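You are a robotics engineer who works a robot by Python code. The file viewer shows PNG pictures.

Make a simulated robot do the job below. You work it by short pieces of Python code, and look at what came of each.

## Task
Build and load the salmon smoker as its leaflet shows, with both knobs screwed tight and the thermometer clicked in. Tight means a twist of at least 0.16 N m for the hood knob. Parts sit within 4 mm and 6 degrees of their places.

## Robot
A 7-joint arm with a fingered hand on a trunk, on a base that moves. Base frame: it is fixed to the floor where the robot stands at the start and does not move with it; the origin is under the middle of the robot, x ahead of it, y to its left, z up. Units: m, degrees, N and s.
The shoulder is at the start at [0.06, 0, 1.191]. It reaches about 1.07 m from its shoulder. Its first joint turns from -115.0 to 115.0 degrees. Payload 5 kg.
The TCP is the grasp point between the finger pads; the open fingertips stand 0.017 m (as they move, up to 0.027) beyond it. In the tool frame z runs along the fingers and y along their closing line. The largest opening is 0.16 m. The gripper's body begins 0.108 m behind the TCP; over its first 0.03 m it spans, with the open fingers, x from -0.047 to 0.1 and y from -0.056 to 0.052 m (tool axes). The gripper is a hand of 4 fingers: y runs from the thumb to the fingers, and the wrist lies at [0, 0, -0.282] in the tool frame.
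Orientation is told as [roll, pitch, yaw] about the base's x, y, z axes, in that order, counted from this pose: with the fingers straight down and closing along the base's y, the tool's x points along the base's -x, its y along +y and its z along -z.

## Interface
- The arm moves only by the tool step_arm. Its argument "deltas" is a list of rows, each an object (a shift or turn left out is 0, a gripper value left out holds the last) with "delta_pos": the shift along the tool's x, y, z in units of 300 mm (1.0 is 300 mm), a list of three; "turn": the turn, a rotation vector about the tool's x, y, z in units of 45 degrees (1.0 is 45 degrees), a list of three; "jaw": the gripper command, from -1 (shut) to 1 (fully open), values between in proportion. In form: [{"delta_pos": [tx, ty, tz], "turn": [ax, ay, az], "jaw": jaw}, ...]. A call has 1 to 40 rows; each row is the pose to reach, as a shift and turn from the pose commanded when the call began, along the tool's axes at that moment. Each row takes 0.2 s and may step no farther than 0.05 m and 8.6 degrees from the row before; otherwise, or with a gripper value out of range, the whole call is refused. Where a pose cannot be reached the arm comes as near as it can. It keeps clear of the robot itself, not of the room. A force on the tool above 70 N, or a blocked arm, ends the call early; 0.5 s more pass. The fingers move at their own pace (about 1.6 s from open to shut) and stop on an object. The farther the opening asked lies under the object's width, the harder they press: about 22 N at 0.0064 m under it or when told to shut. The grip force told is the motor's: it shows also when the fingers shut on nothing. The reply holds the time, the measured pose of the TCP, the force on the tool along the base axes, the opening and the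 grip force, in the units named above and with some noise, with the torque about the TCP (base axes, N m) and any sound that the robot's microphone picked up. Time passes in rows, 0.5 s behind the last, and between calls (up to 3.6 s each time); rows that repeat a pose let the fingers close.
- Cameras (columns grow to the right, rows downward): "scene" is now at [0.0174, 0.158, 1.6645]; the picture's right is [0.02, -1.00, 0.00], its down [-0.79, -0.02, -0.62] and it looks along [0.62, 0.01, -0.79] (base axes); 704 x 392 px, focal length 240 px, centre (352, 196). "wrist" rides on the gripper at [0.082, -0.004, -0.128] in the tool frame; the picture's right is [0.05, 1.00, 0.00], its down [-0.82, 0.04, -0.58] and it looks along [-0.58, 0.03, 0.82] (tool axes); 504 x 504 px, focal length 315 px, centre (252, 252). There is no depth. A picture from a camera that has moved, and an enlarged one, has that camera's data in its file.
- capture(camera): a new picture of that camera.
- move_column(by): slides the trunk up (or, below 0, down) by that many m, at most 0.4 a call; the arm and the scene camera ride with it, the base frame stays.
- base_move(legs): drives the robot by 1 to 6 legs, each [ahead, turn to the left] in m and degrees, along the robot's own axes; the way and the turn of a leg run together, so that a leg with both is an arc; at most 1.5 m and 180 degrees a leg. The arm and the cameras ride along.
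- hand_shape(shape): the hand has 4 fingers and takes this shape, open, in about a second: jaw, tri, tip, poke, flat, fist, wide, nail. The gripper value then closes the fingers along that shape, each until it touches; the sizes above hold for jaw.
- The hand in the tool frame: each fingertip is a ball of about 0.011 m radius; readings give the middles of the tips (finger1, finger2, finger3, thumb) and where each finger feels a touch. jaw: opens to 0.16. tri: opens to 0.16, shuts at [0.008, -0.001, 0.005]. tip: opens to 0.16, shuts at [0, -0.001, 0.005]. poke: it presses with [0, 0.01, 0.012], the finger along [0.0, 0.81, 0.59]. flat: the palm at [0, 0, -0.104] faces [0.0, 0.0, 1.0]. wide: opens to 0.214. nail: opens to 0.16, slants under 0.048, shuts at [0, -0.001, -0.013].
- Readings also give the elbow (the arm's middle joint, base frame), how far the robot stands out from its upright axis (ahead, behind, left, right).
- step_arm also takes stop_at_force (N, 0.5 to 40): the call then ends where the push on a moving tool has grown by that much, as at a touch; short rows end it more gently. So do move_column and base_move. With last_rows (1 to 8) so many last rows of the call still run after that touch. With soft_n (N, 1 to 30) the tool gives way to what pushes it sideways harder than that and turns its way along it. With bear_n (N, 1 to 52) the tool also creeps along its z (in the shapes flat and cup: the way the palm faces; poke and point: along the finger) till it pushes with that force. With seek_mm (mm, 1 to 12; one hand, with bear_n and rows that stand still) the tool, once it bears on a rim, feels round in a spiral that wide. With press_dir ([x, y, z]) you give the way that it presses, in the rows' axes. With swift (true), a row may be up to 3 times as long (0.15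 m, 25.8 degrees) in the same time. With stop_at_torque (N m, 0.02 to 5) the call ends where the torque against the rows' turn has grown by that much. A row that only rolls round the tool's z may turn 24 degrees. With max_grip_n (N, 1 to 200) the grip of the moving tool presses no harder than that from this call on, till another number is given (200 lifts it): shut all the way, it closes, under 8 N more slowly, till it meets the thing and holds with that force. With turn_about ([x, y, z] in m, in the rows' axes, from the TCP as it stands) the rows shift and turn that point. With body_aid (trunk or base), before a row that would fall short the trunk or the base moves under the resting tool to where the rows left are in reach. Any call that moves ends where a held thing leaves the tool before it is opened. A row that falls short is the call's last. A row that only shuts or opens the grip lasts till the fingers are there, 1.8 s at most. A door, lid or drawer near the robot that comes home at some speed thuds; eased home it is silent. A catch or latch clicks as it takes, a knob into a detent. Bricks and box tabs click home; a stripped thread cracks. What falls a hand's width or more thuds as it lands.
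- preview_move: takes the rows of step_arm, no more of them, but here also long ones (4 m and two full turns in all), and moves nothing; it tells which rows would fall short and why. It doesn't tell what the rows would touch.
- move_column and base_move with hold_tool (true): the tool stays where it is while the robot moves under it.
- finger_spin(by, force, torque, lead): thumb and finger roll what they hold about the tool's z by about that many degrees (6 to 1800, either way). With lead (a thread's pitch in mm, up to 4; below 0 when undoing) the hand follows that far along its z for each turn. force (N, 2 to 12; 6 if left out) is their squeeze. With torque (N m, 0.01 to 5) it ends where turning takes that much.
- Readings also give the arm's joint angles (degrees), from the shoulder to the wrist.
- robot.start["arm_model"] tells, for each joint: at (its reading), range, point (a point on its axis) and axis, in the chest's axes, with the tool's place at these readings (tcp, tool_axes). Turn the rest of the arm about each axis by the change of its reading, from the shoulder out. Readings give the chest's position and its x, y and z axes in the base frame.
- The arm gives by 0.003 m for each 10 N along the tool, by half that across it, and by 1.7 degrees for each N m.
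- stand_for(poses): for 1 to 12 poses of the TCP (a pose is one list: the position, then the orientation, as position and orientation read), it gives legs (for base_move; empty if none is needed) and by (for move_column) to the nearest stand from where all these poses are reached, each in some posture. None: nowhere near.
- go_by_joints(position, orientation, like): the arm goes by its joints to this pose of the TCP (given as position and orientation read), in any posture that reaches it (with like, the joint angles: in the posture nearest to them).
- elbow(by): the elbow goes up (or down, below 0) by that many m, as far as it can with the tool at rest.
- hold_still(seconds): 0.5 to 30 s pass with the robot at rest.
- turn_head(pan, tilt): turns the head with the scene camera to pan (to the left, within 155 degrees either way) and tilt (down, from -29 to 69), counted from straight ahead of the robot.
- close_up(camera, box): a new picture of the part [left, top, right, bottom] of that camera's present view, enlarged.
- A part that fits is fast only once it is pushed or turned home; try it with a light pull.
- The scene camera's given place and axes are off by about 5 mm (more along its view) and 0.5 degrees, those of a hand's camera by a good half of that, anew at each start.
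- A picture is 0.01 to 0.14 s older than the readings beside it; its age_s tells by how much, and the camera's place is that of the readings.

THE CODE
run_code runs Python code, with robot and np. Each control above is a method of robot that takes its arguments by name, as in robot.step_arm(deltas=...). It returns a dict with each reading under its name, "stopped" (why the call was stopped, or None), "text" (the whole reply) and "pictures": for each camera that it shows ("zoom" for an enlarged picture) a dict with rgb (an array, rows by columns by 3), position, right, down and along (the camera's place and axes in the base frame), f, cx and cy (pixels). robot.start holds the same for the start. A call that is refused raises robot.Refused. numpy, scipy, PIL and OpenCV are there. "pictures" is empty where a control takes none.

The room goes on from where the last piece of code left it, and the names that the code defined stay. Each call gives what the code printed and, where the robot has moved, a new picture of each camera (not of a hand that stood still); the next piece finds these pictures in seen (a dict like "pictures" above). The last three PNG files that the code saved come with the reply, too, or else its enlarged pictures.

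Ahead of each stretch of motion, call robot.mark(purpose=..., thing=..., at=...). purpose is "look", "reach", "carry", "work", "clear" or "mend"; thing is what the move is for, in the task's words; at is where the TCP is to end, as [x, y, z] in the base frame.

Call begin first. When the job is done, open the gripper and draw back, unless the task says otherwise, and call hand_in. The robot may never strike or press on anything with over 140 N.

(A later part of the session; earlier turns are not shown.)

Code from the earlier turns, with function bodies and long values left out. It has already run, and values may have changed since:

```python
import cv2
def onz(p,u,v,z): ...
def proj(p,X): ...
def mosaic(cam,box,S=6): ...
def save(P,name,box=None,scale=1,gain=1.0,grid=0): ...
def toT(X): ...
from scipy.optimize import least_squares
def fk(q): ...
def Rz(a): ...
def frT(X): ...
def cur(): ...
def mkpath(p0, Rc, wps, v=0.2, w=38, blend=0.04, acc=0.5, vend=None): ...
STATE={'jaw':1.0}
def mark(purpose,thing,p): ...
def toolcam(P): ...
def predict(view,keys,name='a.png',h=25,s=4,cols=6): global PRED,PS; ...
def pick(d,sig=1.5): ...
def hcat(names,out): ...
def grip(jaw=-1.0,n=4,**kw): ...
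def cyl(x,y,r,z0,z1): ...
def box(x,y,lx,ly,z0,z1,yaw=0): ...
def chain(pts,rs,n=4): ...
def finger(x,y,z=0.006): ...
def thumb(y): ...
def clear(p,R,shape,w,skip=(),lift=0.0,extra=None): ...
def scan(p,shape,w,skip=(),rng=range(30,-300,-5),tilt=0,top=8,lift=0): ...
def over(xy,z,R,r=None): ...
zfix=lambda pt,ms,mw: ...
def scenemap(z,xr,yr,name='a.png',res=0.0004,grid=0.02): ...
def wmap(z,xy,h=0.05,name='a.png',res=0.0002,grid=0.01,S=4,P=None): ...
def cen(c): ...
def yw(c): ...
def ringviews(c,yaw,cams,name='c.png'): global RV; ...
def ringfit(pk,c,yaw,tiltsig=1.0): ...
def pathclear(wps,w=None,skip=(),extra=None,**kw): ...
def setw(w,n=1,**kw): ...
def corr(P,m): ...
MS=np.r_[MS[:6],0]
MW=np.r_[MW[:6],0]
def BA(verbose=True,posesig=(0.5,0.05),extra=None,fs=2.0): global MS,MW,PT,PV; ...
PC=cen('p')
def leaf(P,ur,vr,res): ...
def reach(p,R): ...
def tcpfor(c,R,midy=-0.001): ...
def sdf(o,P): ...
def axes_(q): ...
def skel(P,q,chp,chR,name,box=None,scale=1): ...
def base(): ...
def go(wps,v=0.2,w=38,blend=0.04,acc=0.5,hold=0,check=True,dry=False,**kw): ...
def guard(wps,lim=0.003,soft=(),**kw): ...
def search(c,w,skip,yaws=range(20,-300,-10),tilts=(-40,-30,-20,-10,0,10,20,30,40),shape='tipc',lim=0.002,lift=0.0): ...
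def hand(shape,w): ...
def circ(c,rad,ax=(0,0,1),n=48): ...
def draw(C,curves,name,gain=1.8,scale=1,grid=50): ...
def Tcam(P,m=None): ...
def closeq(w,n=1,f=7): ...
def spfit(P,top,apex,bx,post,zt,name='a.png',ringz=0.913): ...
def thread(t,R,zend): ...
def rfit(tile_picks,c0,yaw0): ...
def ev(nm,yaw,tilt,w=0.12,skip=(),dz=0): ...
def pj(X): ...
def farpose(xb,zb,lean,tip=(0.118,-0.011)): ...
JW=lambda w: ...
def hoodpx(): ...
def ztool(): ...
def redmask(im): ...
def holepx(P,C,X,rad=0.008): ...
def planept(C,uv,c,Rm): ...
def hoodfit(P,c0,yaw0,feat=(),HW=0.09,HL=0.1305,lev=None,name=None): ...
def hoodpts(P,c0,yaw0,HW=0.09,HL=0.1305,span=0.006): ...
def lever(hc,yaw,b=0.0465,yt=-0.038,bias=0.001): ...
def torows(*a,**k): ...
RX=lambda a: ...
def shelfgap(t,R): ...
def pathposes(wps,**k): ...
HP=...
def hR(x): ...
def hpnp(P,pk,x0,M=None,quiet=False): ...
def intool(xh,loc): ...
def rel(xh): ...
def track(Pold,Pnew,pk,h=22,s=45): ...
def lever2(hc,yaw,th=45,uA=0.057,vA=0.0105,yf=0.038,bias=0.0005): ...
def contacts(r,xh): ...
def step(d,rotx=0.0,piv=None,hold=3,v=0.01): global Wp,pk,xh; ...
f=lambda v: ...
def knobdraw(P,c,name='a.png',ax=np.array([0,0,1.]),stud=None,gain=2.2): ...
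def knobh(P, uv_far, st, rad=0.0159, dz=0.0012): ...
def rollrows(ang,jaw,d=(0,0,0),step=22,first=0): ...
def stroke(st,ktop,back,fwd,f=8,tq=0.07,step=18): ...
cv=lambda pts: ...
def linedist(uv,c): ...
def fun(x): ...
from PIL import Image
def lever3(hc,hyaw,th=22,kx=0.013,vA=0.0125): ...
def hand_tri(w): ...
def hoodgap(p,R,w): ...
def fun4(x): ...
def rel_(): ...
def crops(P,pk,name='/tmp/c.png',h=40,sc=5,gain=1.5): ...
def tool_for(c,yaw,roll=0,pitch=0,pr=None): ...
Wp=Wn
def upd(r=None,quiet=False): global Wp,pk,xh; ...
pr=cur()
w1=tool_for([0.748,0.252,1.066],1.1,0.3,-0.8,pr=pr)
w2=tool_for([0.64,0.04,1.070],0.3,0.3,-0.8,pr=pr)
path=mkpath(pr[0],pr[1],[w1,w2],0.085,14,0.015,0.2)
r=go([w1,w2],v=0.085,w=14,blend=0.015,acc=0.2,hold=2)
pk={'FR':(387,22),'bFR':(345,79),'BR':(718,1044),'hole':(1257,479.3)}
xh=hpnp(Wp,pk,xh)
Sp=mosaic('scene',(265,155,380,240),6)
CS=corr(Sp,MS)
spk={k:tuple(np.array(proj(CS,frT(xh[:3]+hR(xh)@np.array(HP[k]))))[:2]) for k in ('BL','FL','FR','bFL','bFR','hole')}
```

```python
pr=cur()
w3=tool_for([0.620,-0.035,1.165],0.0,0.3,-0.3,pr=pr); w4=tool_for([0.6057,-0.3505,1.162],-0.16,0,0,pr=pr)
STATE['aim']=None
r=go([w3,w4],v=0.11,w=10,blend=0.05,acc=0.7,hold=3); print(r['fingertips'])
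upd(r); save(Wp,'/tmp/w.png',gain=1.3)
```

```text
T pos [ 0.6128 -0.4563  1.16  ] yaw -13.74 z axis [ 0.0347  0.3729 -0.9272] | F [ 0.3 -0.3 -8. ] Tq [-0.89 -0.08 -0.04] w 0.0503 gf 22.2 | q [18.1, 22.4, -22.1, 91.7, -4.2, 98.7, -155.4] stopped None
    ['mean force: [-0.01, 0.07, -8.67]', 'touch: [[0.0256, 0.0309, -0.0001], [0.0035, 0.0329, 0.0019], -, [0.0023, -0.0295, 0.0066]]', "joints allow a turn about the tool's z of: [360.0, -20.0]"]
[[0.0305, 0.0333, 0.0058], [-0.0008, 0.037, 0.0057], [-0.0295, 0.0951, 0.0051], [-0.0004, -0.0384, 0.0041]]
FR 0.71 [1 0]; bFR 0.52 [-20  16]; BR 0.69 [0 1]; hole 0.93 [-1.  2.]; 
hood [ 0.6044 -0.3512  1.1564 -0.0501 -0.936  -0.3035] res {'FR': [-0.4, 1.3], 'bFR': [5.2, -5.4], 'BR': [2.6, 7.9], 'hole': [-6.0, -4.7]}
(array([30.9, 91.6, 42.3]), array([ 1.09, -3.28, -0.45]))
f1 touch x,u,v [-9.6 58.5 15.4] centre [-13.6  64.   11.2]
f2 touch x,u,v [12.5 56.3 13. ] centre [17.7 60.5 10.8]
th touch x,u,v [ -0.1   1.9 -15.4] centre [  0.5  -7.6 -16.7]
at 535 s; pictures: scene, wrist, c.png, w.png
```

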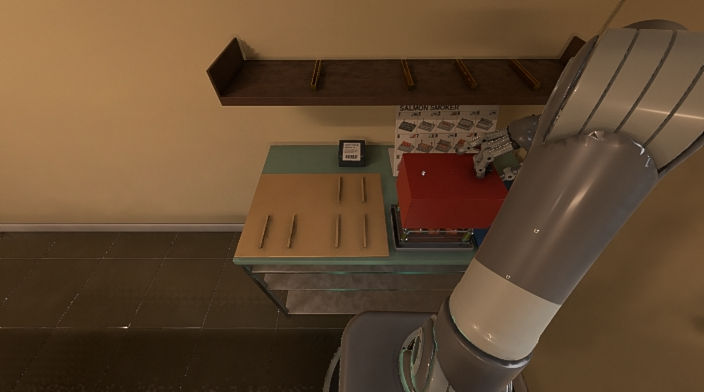

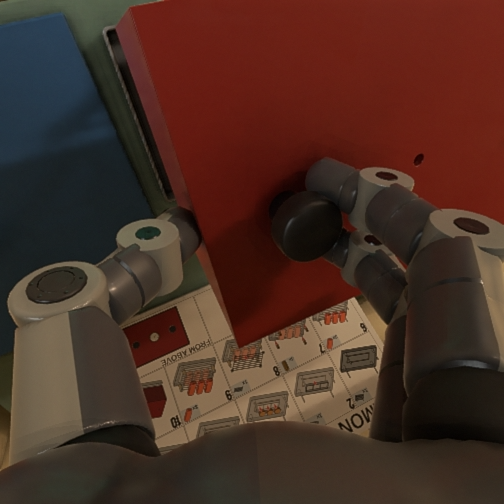

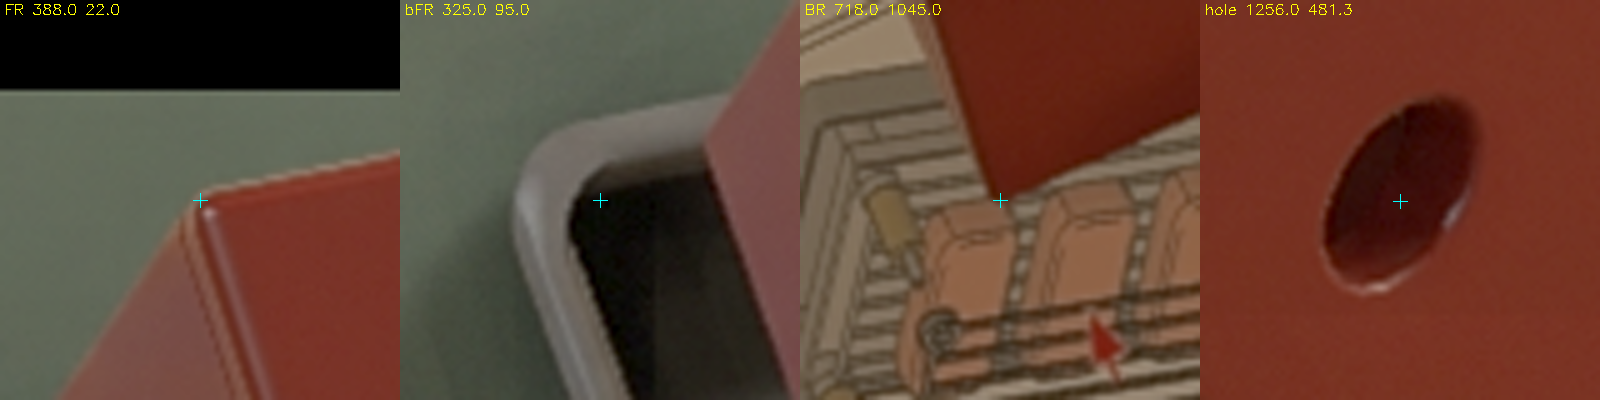

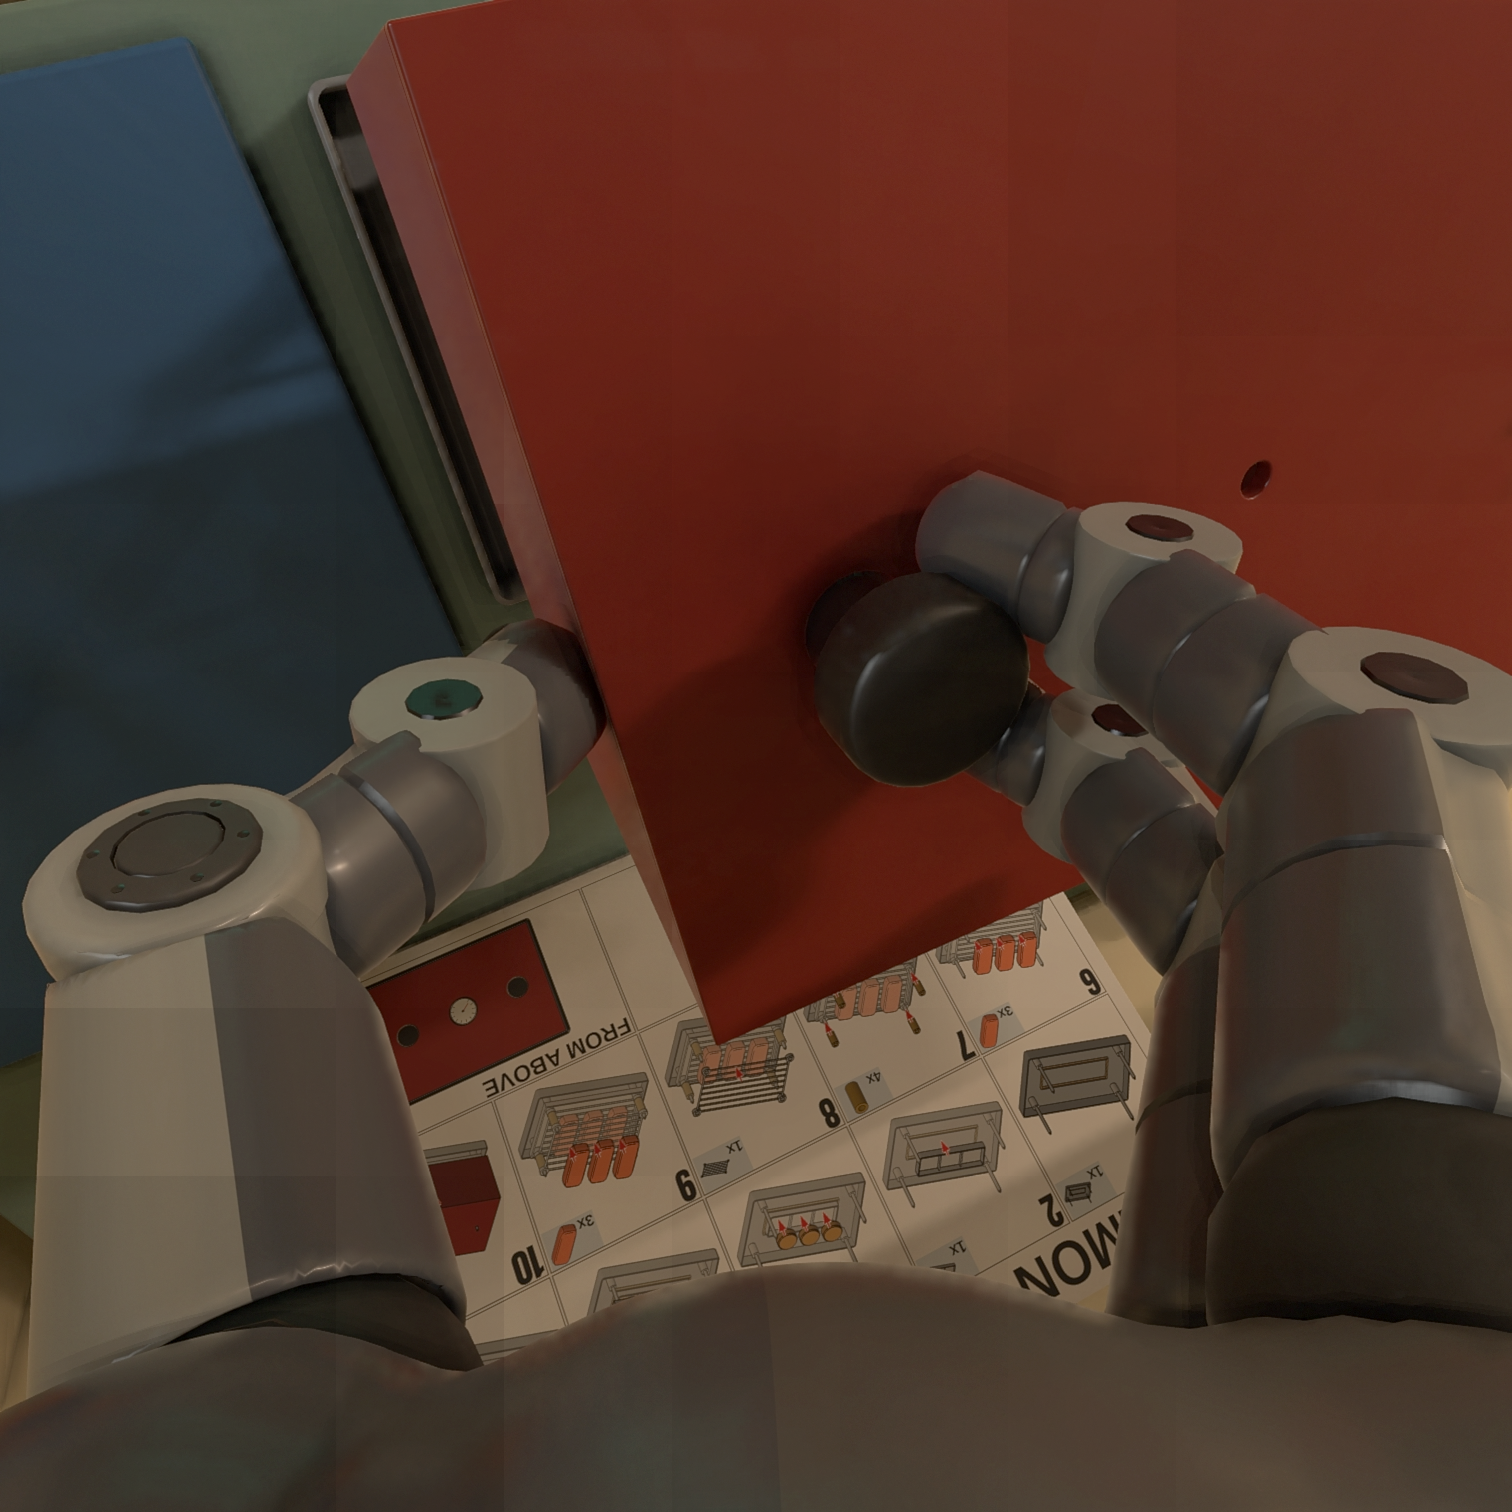

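```python
pk={'FR':(388,22),'bFR':(346,84),'BR':(717.5,1045.5),'hole':(1256,479.7)}
xh=hpnp(Wp,pk,xh); print(rel_())
Sp=mosaic('scene',(385,145,515,260),6)
CS=corr(Sp,MS)
spk={k:tuple(np.array(proj(CS,frT(xh[:3]+hR(xh)@np.array(HP[k]))))[:2]) for k in ('BL','FL','bFL','bFR','hole')}
crops(Sp,spk,'/tmp/c2.png',h=25,sc=6)
def drawlines(P,M,segs,name,gain=1.5,scale=1.5,box=None):
    C=corr(P,M); im=np.clip(255*(P['rgb']/255.)**(1/gain),0,255).astype(np.uint8); im=cv2.resize(im,None,fx=scale,fy=scale,interpolation=cv2.INTER_CUBIC)
    for a,b,col in segs:
        for t in np.linspace(0,1,40):
            u=np.array(proj(C,frT(np.array(a)*(1-t)+np.array(b)*t)))[:2]*scale
            if 0<=u[0]<im.shape[1] and 0<=u[1]<im.shape[0]: im[int(u[1]),int(u[0])]=col; im[int(u[1]),max(int(u[0])-1,0)]=col
    if box: im=im[int(box[1]*scale):int(box[3]*scale),int(box[0]*scale):int(box[2]*scale)]
    Image.fromarray(im).save(name)
def rect(c,yaw,hx,hy,z,col):
    Q=[np.r_[c[:2],z]+Rz(yaw)@np.array([sx*hx,sy*hy,0]) for sx,sy in ((1,1),(1,-1),(-1,-1),(-1,1))]
    return [(Q[i],Q[(i+1)%4],col) for i in range(4)]
segs=rect(PC,-0.16,0.0975,0.138,0.89,(0,255,255))+rect(PC,-0.16,0.0945,0.135,0.89,(255,255,0))
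drawlines(Sp,MS,segs,'/tmp/s.png',scale=2)
drawlines(Wp,MW,segs,'/tmp/w.png',scale=2,box=(250,0,650,660))
```

```text
hood [ 0.6044 -0.3511  1.1578 -0.1624  0.4697 -0.188 ] res {'FR': [0.2, 0.2], 'bFR': [0.1, -0.1], 'BR': [-0.6, 0.4], 'hole': [0.1, -0.7]}
(array([30.9, 92.2, 41. ]), array([-0.26, -2.91, -0.22]))
at 535 s; pictures: c2.png, s.png, w.png
```

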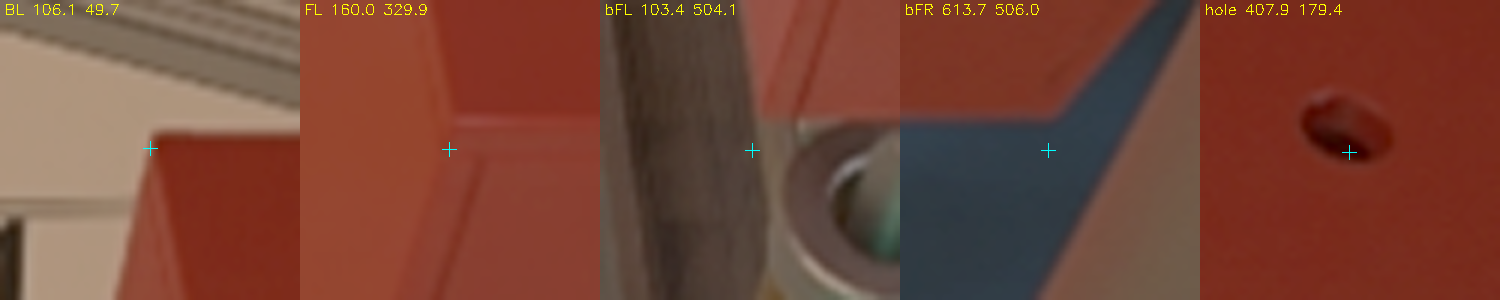

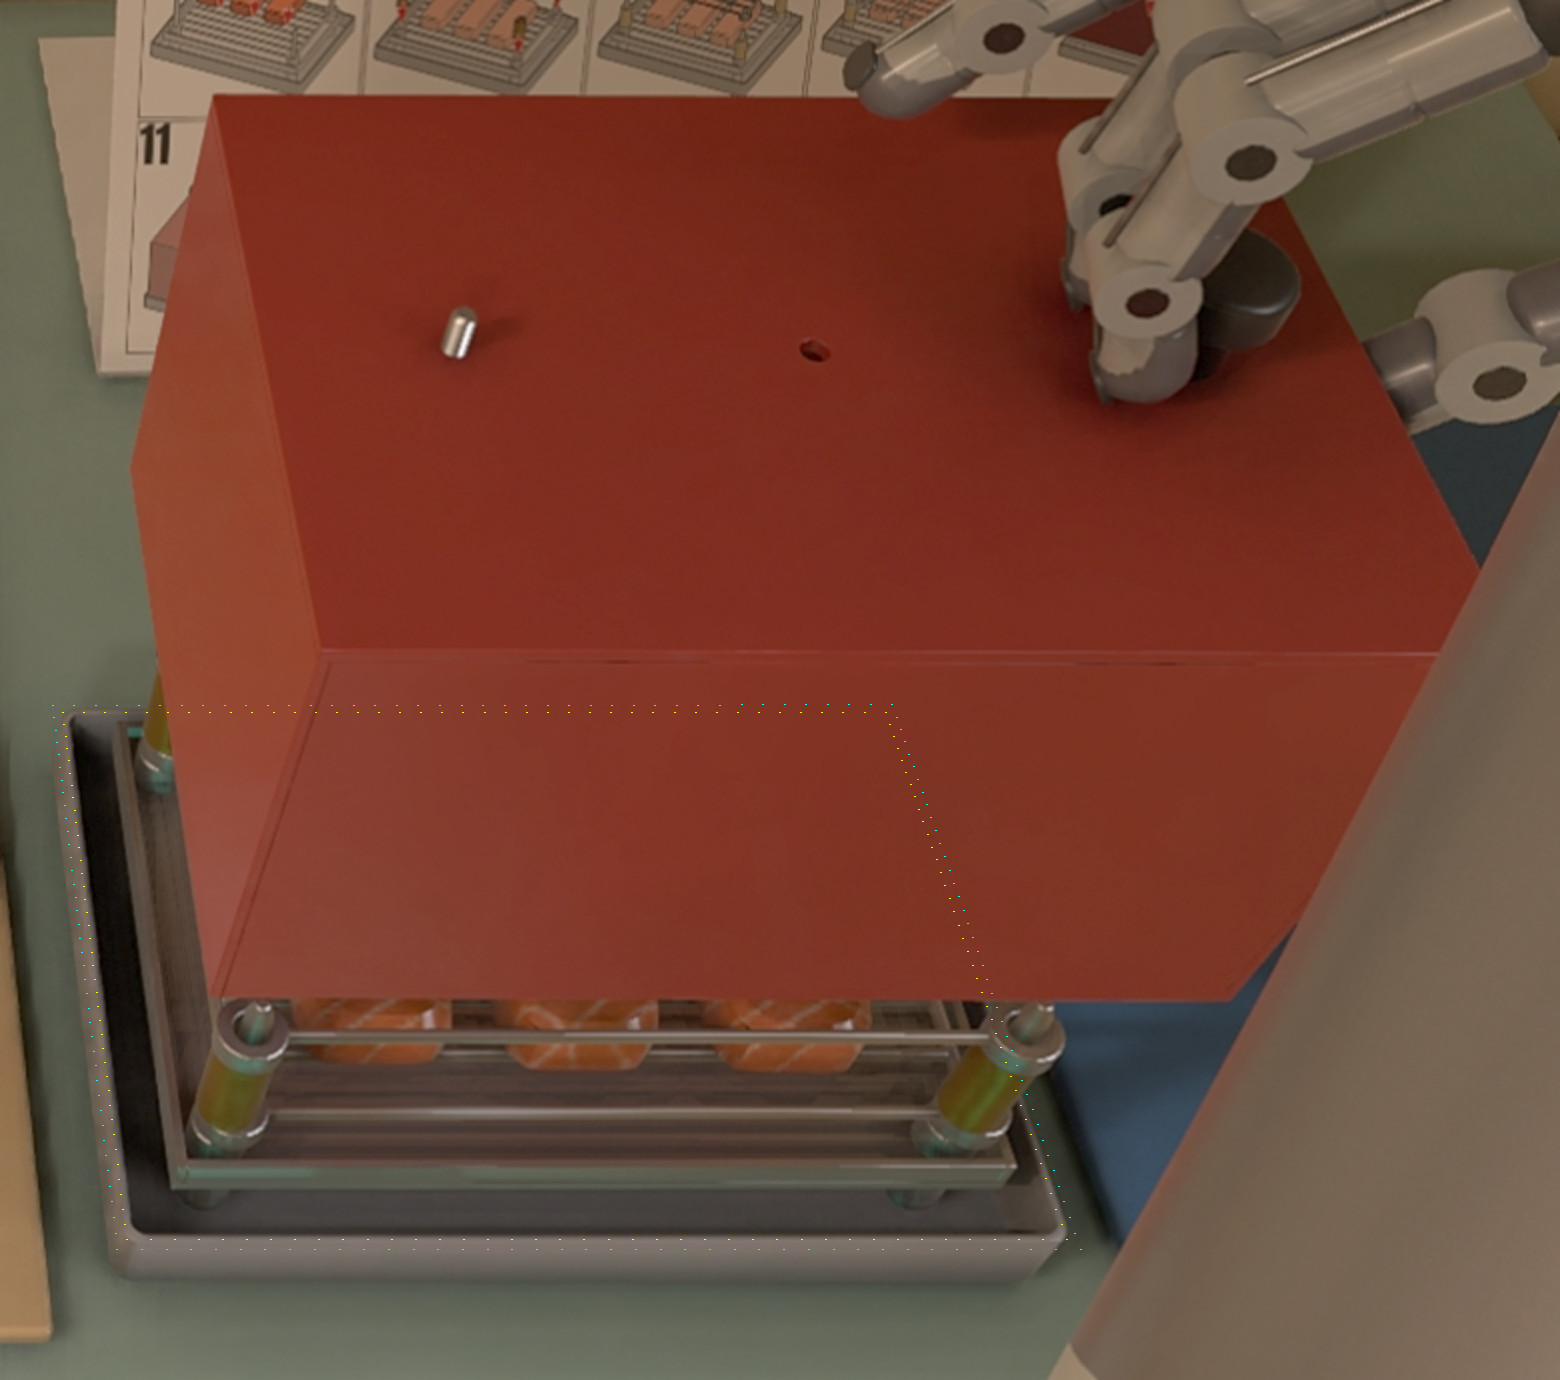

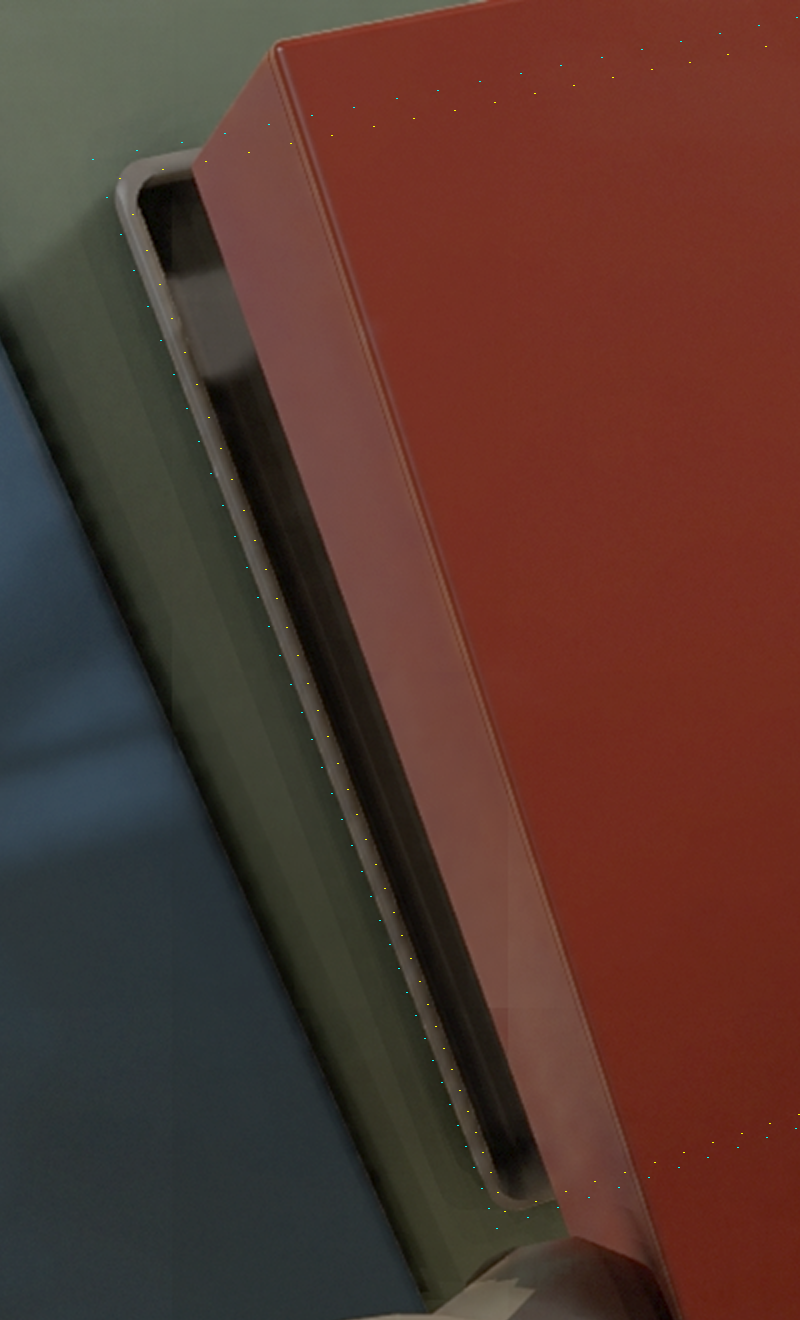

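```python
pr=cur()
w5=tool_for([0.6053,-0.3503,1.057],-0.16,0,0,pr=pr)
STATE['aim']=None
r=go([w5],v=0.05,w=5,acc=0.6,hold=3); print(r['fingertips'])
upd(r)
Sp=mosaic('scene',(385,165,502,260),6)
CS=corr(Sp,MS)
spk={k:tuple(np.array(proj(CS,frT(xh[:3]+hR(xh)@np.array(HP[k]))))[:2]) for k in ('BL','bBL','bFL','bFR','hole')}
drawlines(Sp,MS,[],'/tmp/s.png',scale=2)
drawlines(Wp,MW,[],'/tmp/w.png',scale=2,box=(250,0,650,660))
print(spk)
```

```text
T pos [ 0.6136 -0.4553  1.0599] yaw -14.23 z axis [ 0.0378  0.3674 -0.9293] | F [ 0.7 -0.4 -9.3] Tq [-0.87 -0.09  0.  ] w 0.0503 gf 21.8 | q [18.8, 28.2, -20.8, 98.8, 5.2, 83.3, -154.3] stopped None
    ['mean force: [-0.21, -0.09, -8.62]', 'touch: [[0.0251, 0.0311, -0.0002], [0.0039, 0.0343, 0.0006], -, [0.0018, -0.03, 0.0069]]', "joints allow a turn about the tool's z of: [360.0, -20.0]"]
[[0.0305, 0.0333, 0.0058], [-0.0008, 0.037, 0.0057], [-0.0295, 0.0951, 0.0051], [-0.0004, -0.0384, 0.0041]]
FR 0.99 [0 0]; bFR 0.83 [  6 -20]; BR 0.84 [0. 0.]; hole 0.6 [ 7. -7.]; 
hood [ 0.6054 -0.3497  1.059  -0.3472  0.8876  0.867 ] res {'FR': [-0.4, -1.4], 'bFR': [-3.3, 3.4], 'BR': [0.6, -6.0], 'hole': [2.9, 4.9]}
(array([31.8, 93.1, 39.3]), array([-0.73, -1.69, -0.09]))
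f1 touch x,u,v [-8.9 58.7 14.7] centre [-13.4  64.1  10. ]
f2 touch x,u,v [12.5 57.2 14.4] centre [17.9 60.5 10.4]
th touch x,u,v [  0.8   0.6 -14.4] centre [  1.   -8.6 -14.8]
{'BL': (np.float64(75.81520448384805), np.float64(62.74664397689766)), 'bBL': (np.float64(39.96993554279385), np.float64(222.58951518442169)), 'bFL': (np.float64(71.86840715984522), np.float64(474.4864897531777)), 'bFR': (np.float64(534.6483882209264), np.float64(479.2445394384616)), 'hole': (np.float64(344.098708894222), np.float64(188.59984677173304))}
at 538 s; pictures: scene, wrist, c.png, s.png, w.png
```

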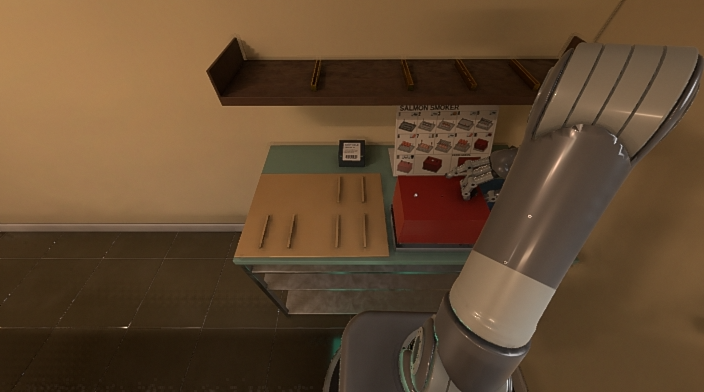

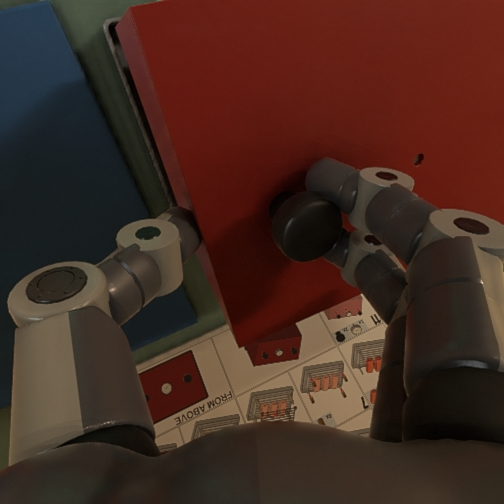

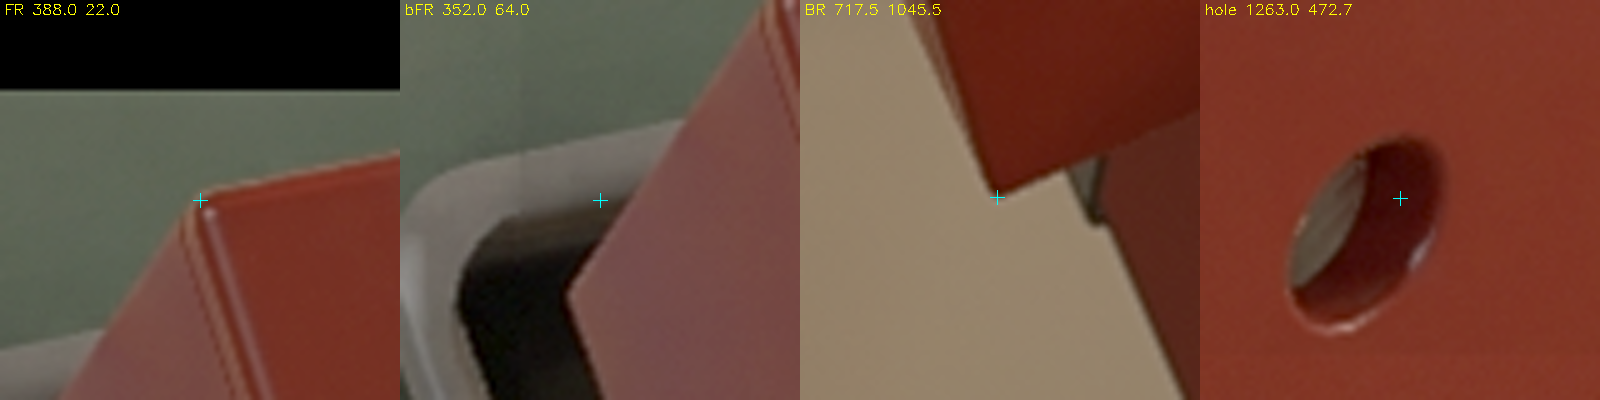

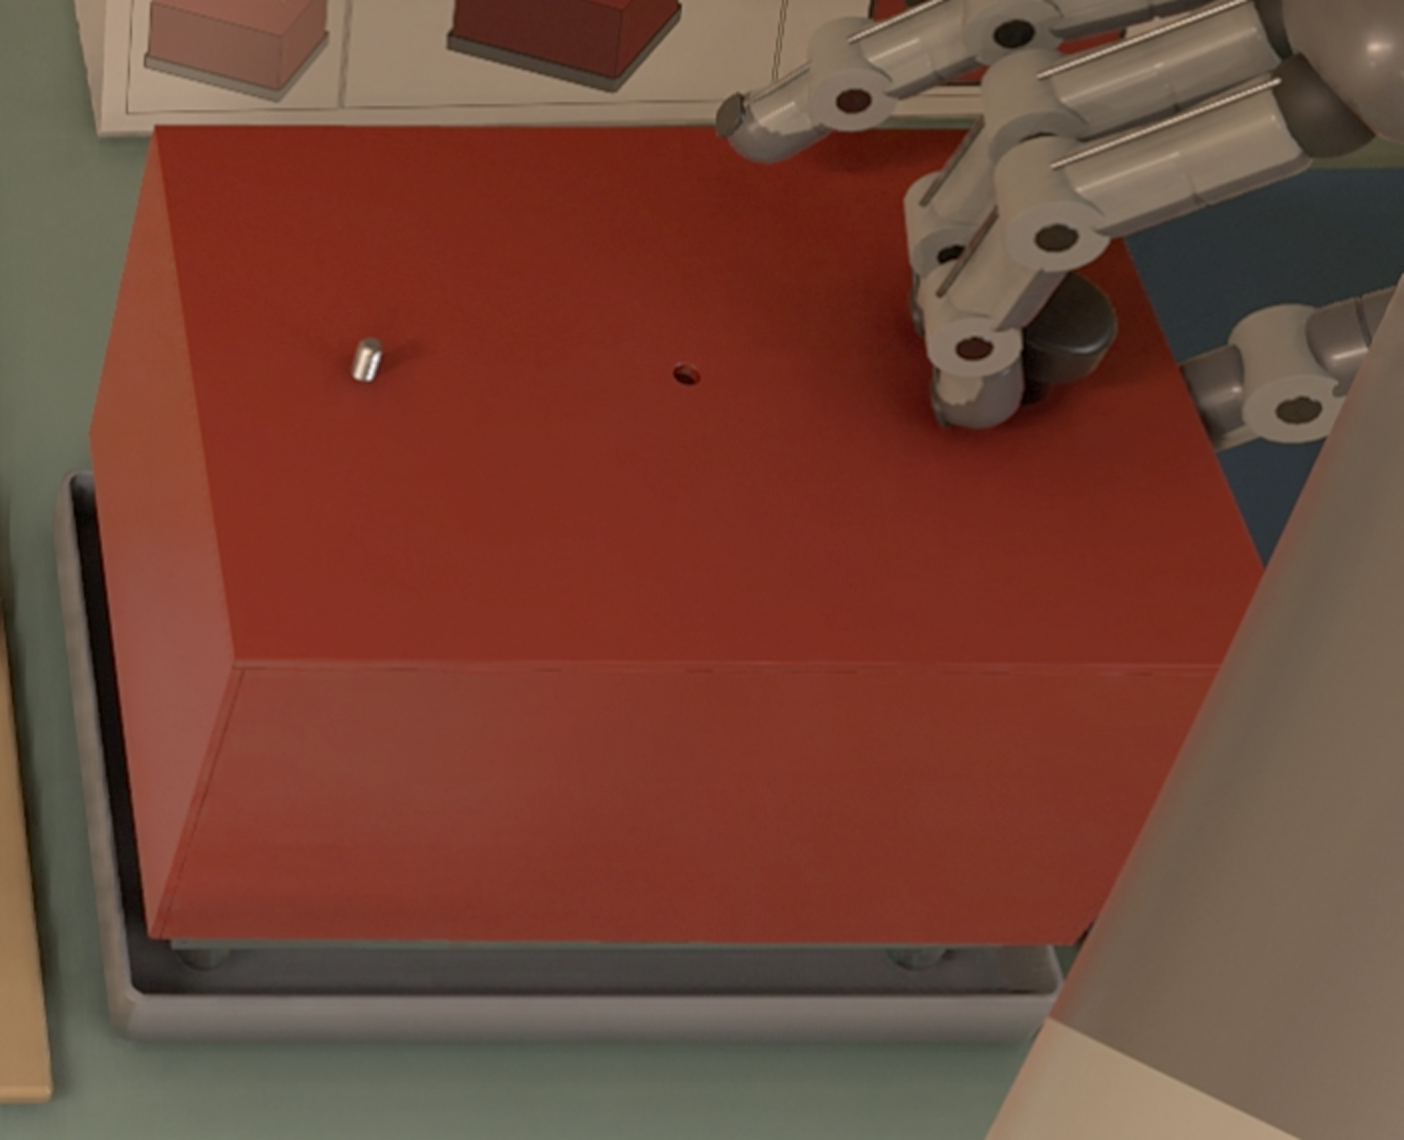

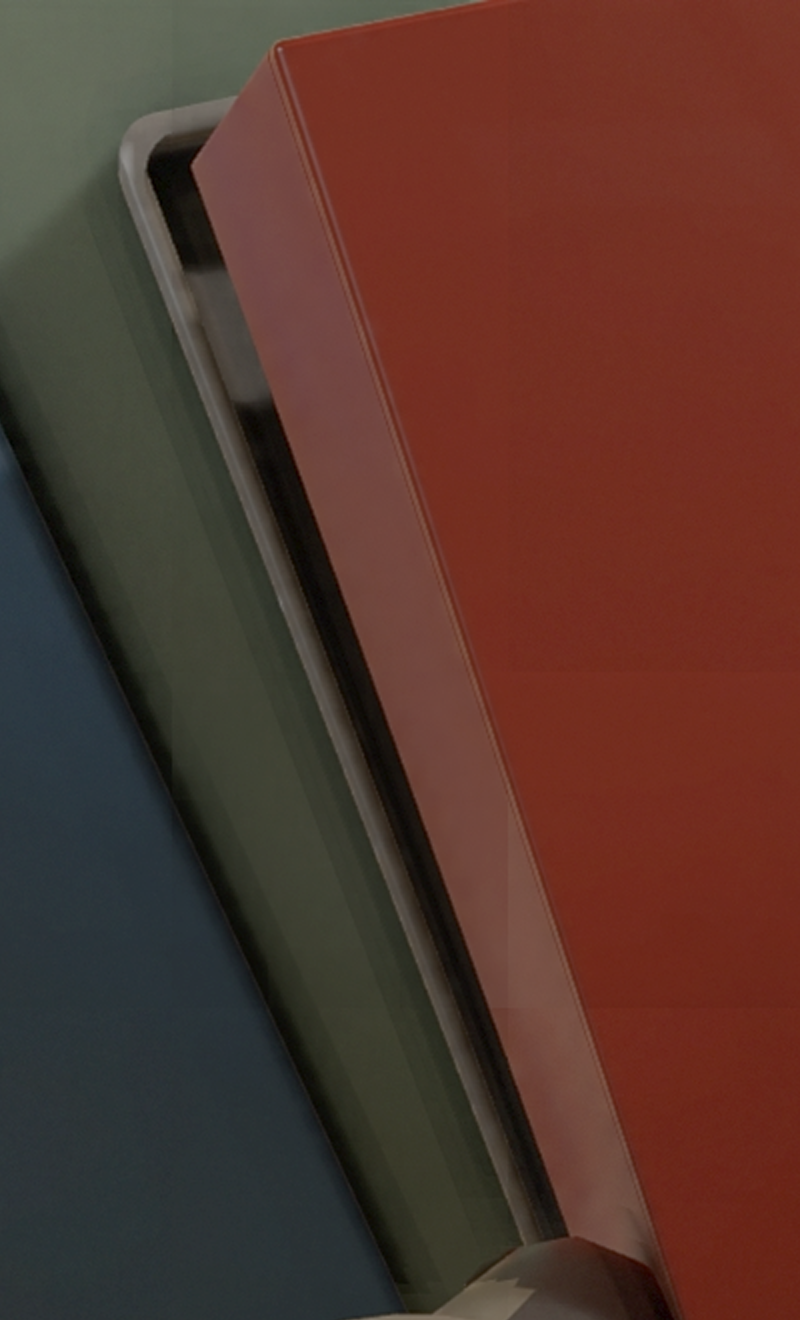

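```python
pk={'FR':(388,22),'bFR':(345.5,83),'BR':(717.5,1045.5),'hole':(1256,480)}
xh=hpnp(Wp,pk,xh); print(rel_())
spk={k:np.array(v)/2 for k,v in {'BL':(155,126),'bBL':(90,432),'bFL':(149,938),'bFR':(1075,945),'FL':(235,662),'hole':(686.5,374)}.items()}
xs_=hpnp(Sp,spk,xh,M=MS)
CW=corr(Wp,MW); CS=corr(Sp,MS)
def fj(x):
    o=[np.array(proj(CW,frT(x[:3]+hR(x)@np.array(HP[k]))))[:2]-uv for k,uv in pk.items()]
    o+=[np.array(proj(CS,frT(x[:3]+x[6:9]+hR(x)@np.array(HP[k]))))[:2]-uv for k,uv in spk.items()]
    return np.r_[np.concatenate(o),x[6:9]/0.002]
s=least_squares(fj,np.r_[xh,0,0,0],x_scale=[1e-3]*3+[1]*3+[1e-3]*3); print(s.x.round(4),s.fun.round(1)); xj=s.x
for k in ('bFL','bFR','bBL','bBR'): print(k,(xj[:3]+hR(xj)@np.array(HP[k])).round(4),'scene frame',(xj[:3]+xj[6:9]+hR(xj)@np.array(HP[k])).round(4))
for z in (0.885,0.8875,0.89):
    print('z',z)
    for nm,uv in {'front in':(170,134),'front in2':(219,125),'front out':(160,111),'front out2':(235,96),'right in':(147,175),'right in2':(290,570),'right in3':(535,1243),'right out':(120,178),'right out2':(520,1243)}.items():
        print('  W',nm,toT(onz(CW,uv[0]/2+250,uv[1]/2,z))[:2].round(4),end=';')
    print()
    for nm,uv in {'front in':(150,993),'front in2':(1040,994),'left in':(72,495),'left in2':(131,980),'back out':(85,473),'right in':(1051,980),'right out':(1059,975)}.items():
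        print('  S',nm,toT(onz(CS,uv[0]/2,uv[1]/2,z))[:2].round(4),end=';')
    print()
a=np.array(Image.open('/tmp/s.png'))
Image.fromarray(np.hstack([cv2.resize(a[y:y+160,x:x+160],None,fx=3,fy=3,interpolation=cv2.INTER_CUBIC) for x,y in ((20,400),(70,900),(970,900))])).save('/tmp/a.png')
```

```text
hood [ 0.6062 -0.35    1.0572 -0.6719  0.1376 -0.102 ] res {'FR': [0.2, 0.2], 'bFR': [0.0, -0.0], 'BR': [-0.8, 0.4], 'hole': [0.2, -0.8]}
(array([30.9, 92.3, 40.9]), array([-0.22, -2.85, -0.19]))
hood [ 0.6081 -0.3509  1.0567 -0.6506 -0.2432 -0.4839] res {'BL': [-0.2, -1.2], 'bBL': [0.4, 0.8], 'bFL': [0.6, 0.5], 'bFR': [-0.8, -0.4], 'FL': [-0.7, 0.0], 'hole': [0.7, 0.3]}
[ 0.6061 -0.35    1.057  -0.6643  0.0461 -0.1449  0.0018 -0.001  -0.    ] [ 0.5  0.  -0.7  0.7 -0.3  0.8 -0.1 -1.2  0.2 -1.6 -0.3  1.6 -0.   0.8 -1.3  1.1  0.  -1.4  1.1  0.2  0.9 -0.5 -0. ]
bFL [ 0.518  -0.2183  0.9109] scene frame [ 0.5198 -0.2193  0.9109]
bFR [ 0.515  -0.4793  0.9107] scene frame [ 0.5168 -0.4803  0.9107]
bBL [ 0.698  -0.2204  0.9114] scene frame [ 0.6998 -0.2214  0.9114]
bBR [ 0.695  -0.4814  0.9112] scene frame [ 0.6968 -0.4824  0.9111]
z 0.885
  W front in [ 0.5108 -0.479 ];  W front in2 [ 0.5109 -0.473 ];  W front out [ 0.5085 -0.4792];  W front out2 [ 0.5086 -0.47  ];  W right in [ 0.5142 -0.4833];  W right in2 [ 0.559 -0.484];  W right in3 [ 0.665  -0.4855];  W right out [ 0.5139 -0.4865];  W right out2 [ 0.6641 -0.4878];
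  S front in [ 0.5162 -0.2229];  S front in2 [ 0.5151 -0.4805];  S left in [ 0.6953 -0.2186];  S left in2 [ 0.5204 -0.2179];  S back out [ 0.7043 -0.2238];  S right in [ 0.5196 -0.485 ];  S right out [ 0.5212 -0.4879];
z 0.8875
  W front in [ 0.5109 -0.4791];  W front in2 [ 0.511  -0.4732];  W front out [ 0.5086 -0.4793];  W front out2 [ 0.5087 -0.4702];  W right in [ 0.5142 -0.4834];  W right in2 [ 0.5587 -0.4841];  W right in3 [ 0.6638 -0.4855];  W right out [ 0.514  -0.4866];  W right out2 [ 0.6629 -0.4879];
  S front in [ 0.515  -0.2224];  S front in2 [ 0.5139 -0.4791];  S left in [ 0.6934 -0.2181];  S left in2 [ 0.5191 -0.2174];  S back out [ 0.7024 -0.2233];  S right in [ 0.5183 -0.4837];  S right out [ 0.5199 -0.4865];
z 0.89
  W front in [ 0.511  -0.4792];  W front in2 [ 0.5111 -0.4733];  W front out [ 0.5087 -0.4794];  W front out2 [ 0.5088 -0.4704];  W right in [ 0.5143 -0.4835];  W right in2 [ 0.5584 -0.4842];  W right in3 [ 0.6626 -0.4856];  W right out [ 0.514  -0.4866];  W right out2 [ 0.6618 -0.4879];
  S front in [ 0.5137 -0.2219];  S front in2 [ 0.5127 -0.4778];  S left in [ 0.6916 -0.2176];  S left in2 [ 0.5178 -0.2169];  S back out [ 0.7005 -0.2228];  S right in [ 0.5171 -0.4823];  S right out [ 0.5186 -0.4851];
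at 538 s; pictures: a.png
```

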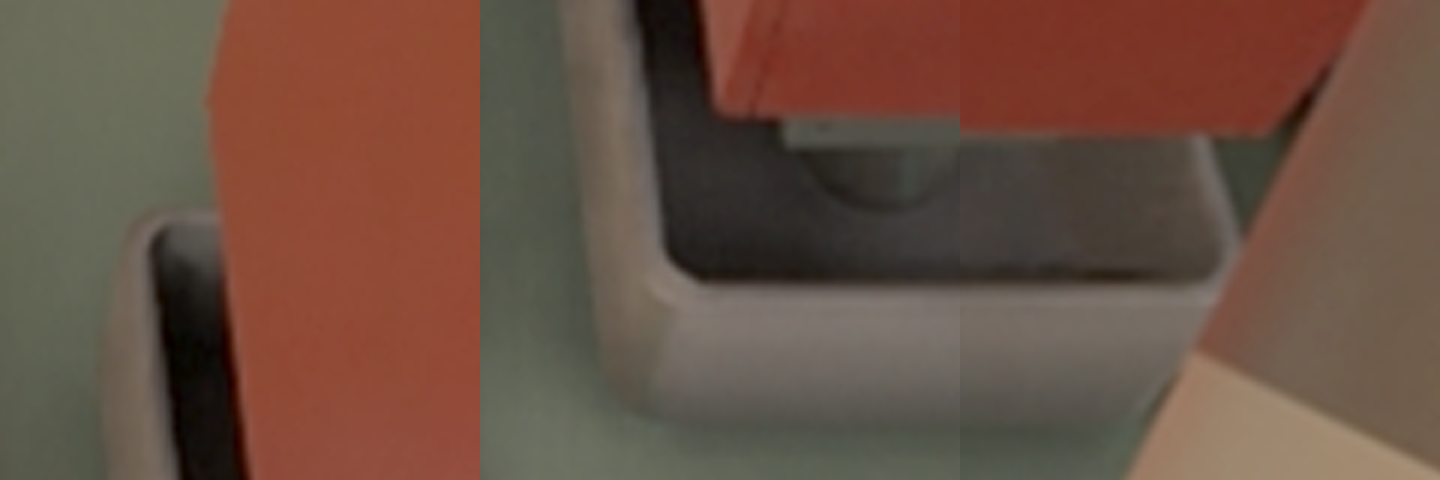

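```python
xh=xj[:6].copy(); pr=cur()
w6=tool_for(xh[:3]+[-0.0018,-0.0004,-0.0175],xh[3]+0.42,0,0,pr=pr)
STATE['aim']=None
r=go([w6],v=0.025,w=3,acc=0.4,hold=3)
def hood_now():
    global xh
    p,R=cur(); M=R@pr[1].T; Rn=M@hR(xh0); c=p+M@(xh0[:3]-pr[0])
    s=least_squares(lambda a:(hR(np.r_[c,a])-Rn).ravel(),xh0[3:6]); return np.r_[c,s.x]
xh0=xh.copy(); print('pred',hood_now().round(4))
Wp=mosaic('wrist',(0,0,504,504),3); crops(Wp,pk)
Sp=mosaic('scene',(385,165,502,260),6); drawlines(Sp,MS,[],'/tmp/s.png',scale=2)
a=np.array(Image.open('/tmp/s.png'))
Image.fromarray(np.hstack([cv2.resize(a[y:y+160,x:x+160],None,fx=3,fy=3,interpolation=cv2.INTER_CUBIC) for x,y in ((20,400),(70,900),(970,900))])).save('/tmp/a.png')
```

```text
T pos [ 0.6124 -0.4543  1.0443] yaw -13.93 z axis [ 0.0291  0.366  -0.9302] | F [-0.2  1.1 -8.7] Tq [-0.88 -0.06 -0.01] w 0.0503 gf 21.8 | q [18.6, 29.6, -21.0, 99.6, 6.4, 81.5, -154.9] stopped None
    ['mean force: [-0.26, 0.0, -8.11]', 'touch: [[0.0243, 0.0311, 0.0001], [0.0039, 0.0342, 0.0021], -, [0.0019, -0.0297, 0.0068]]', "joints allow a turn about the tool's z of: [360.0, -20.0]"]
pred [ 0.6042 -0.3491  1.0413 -0.2432 -0.0615  0.2255]
at 540 s; pictures: scene, wrist, c.png, s.png, a.png
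```

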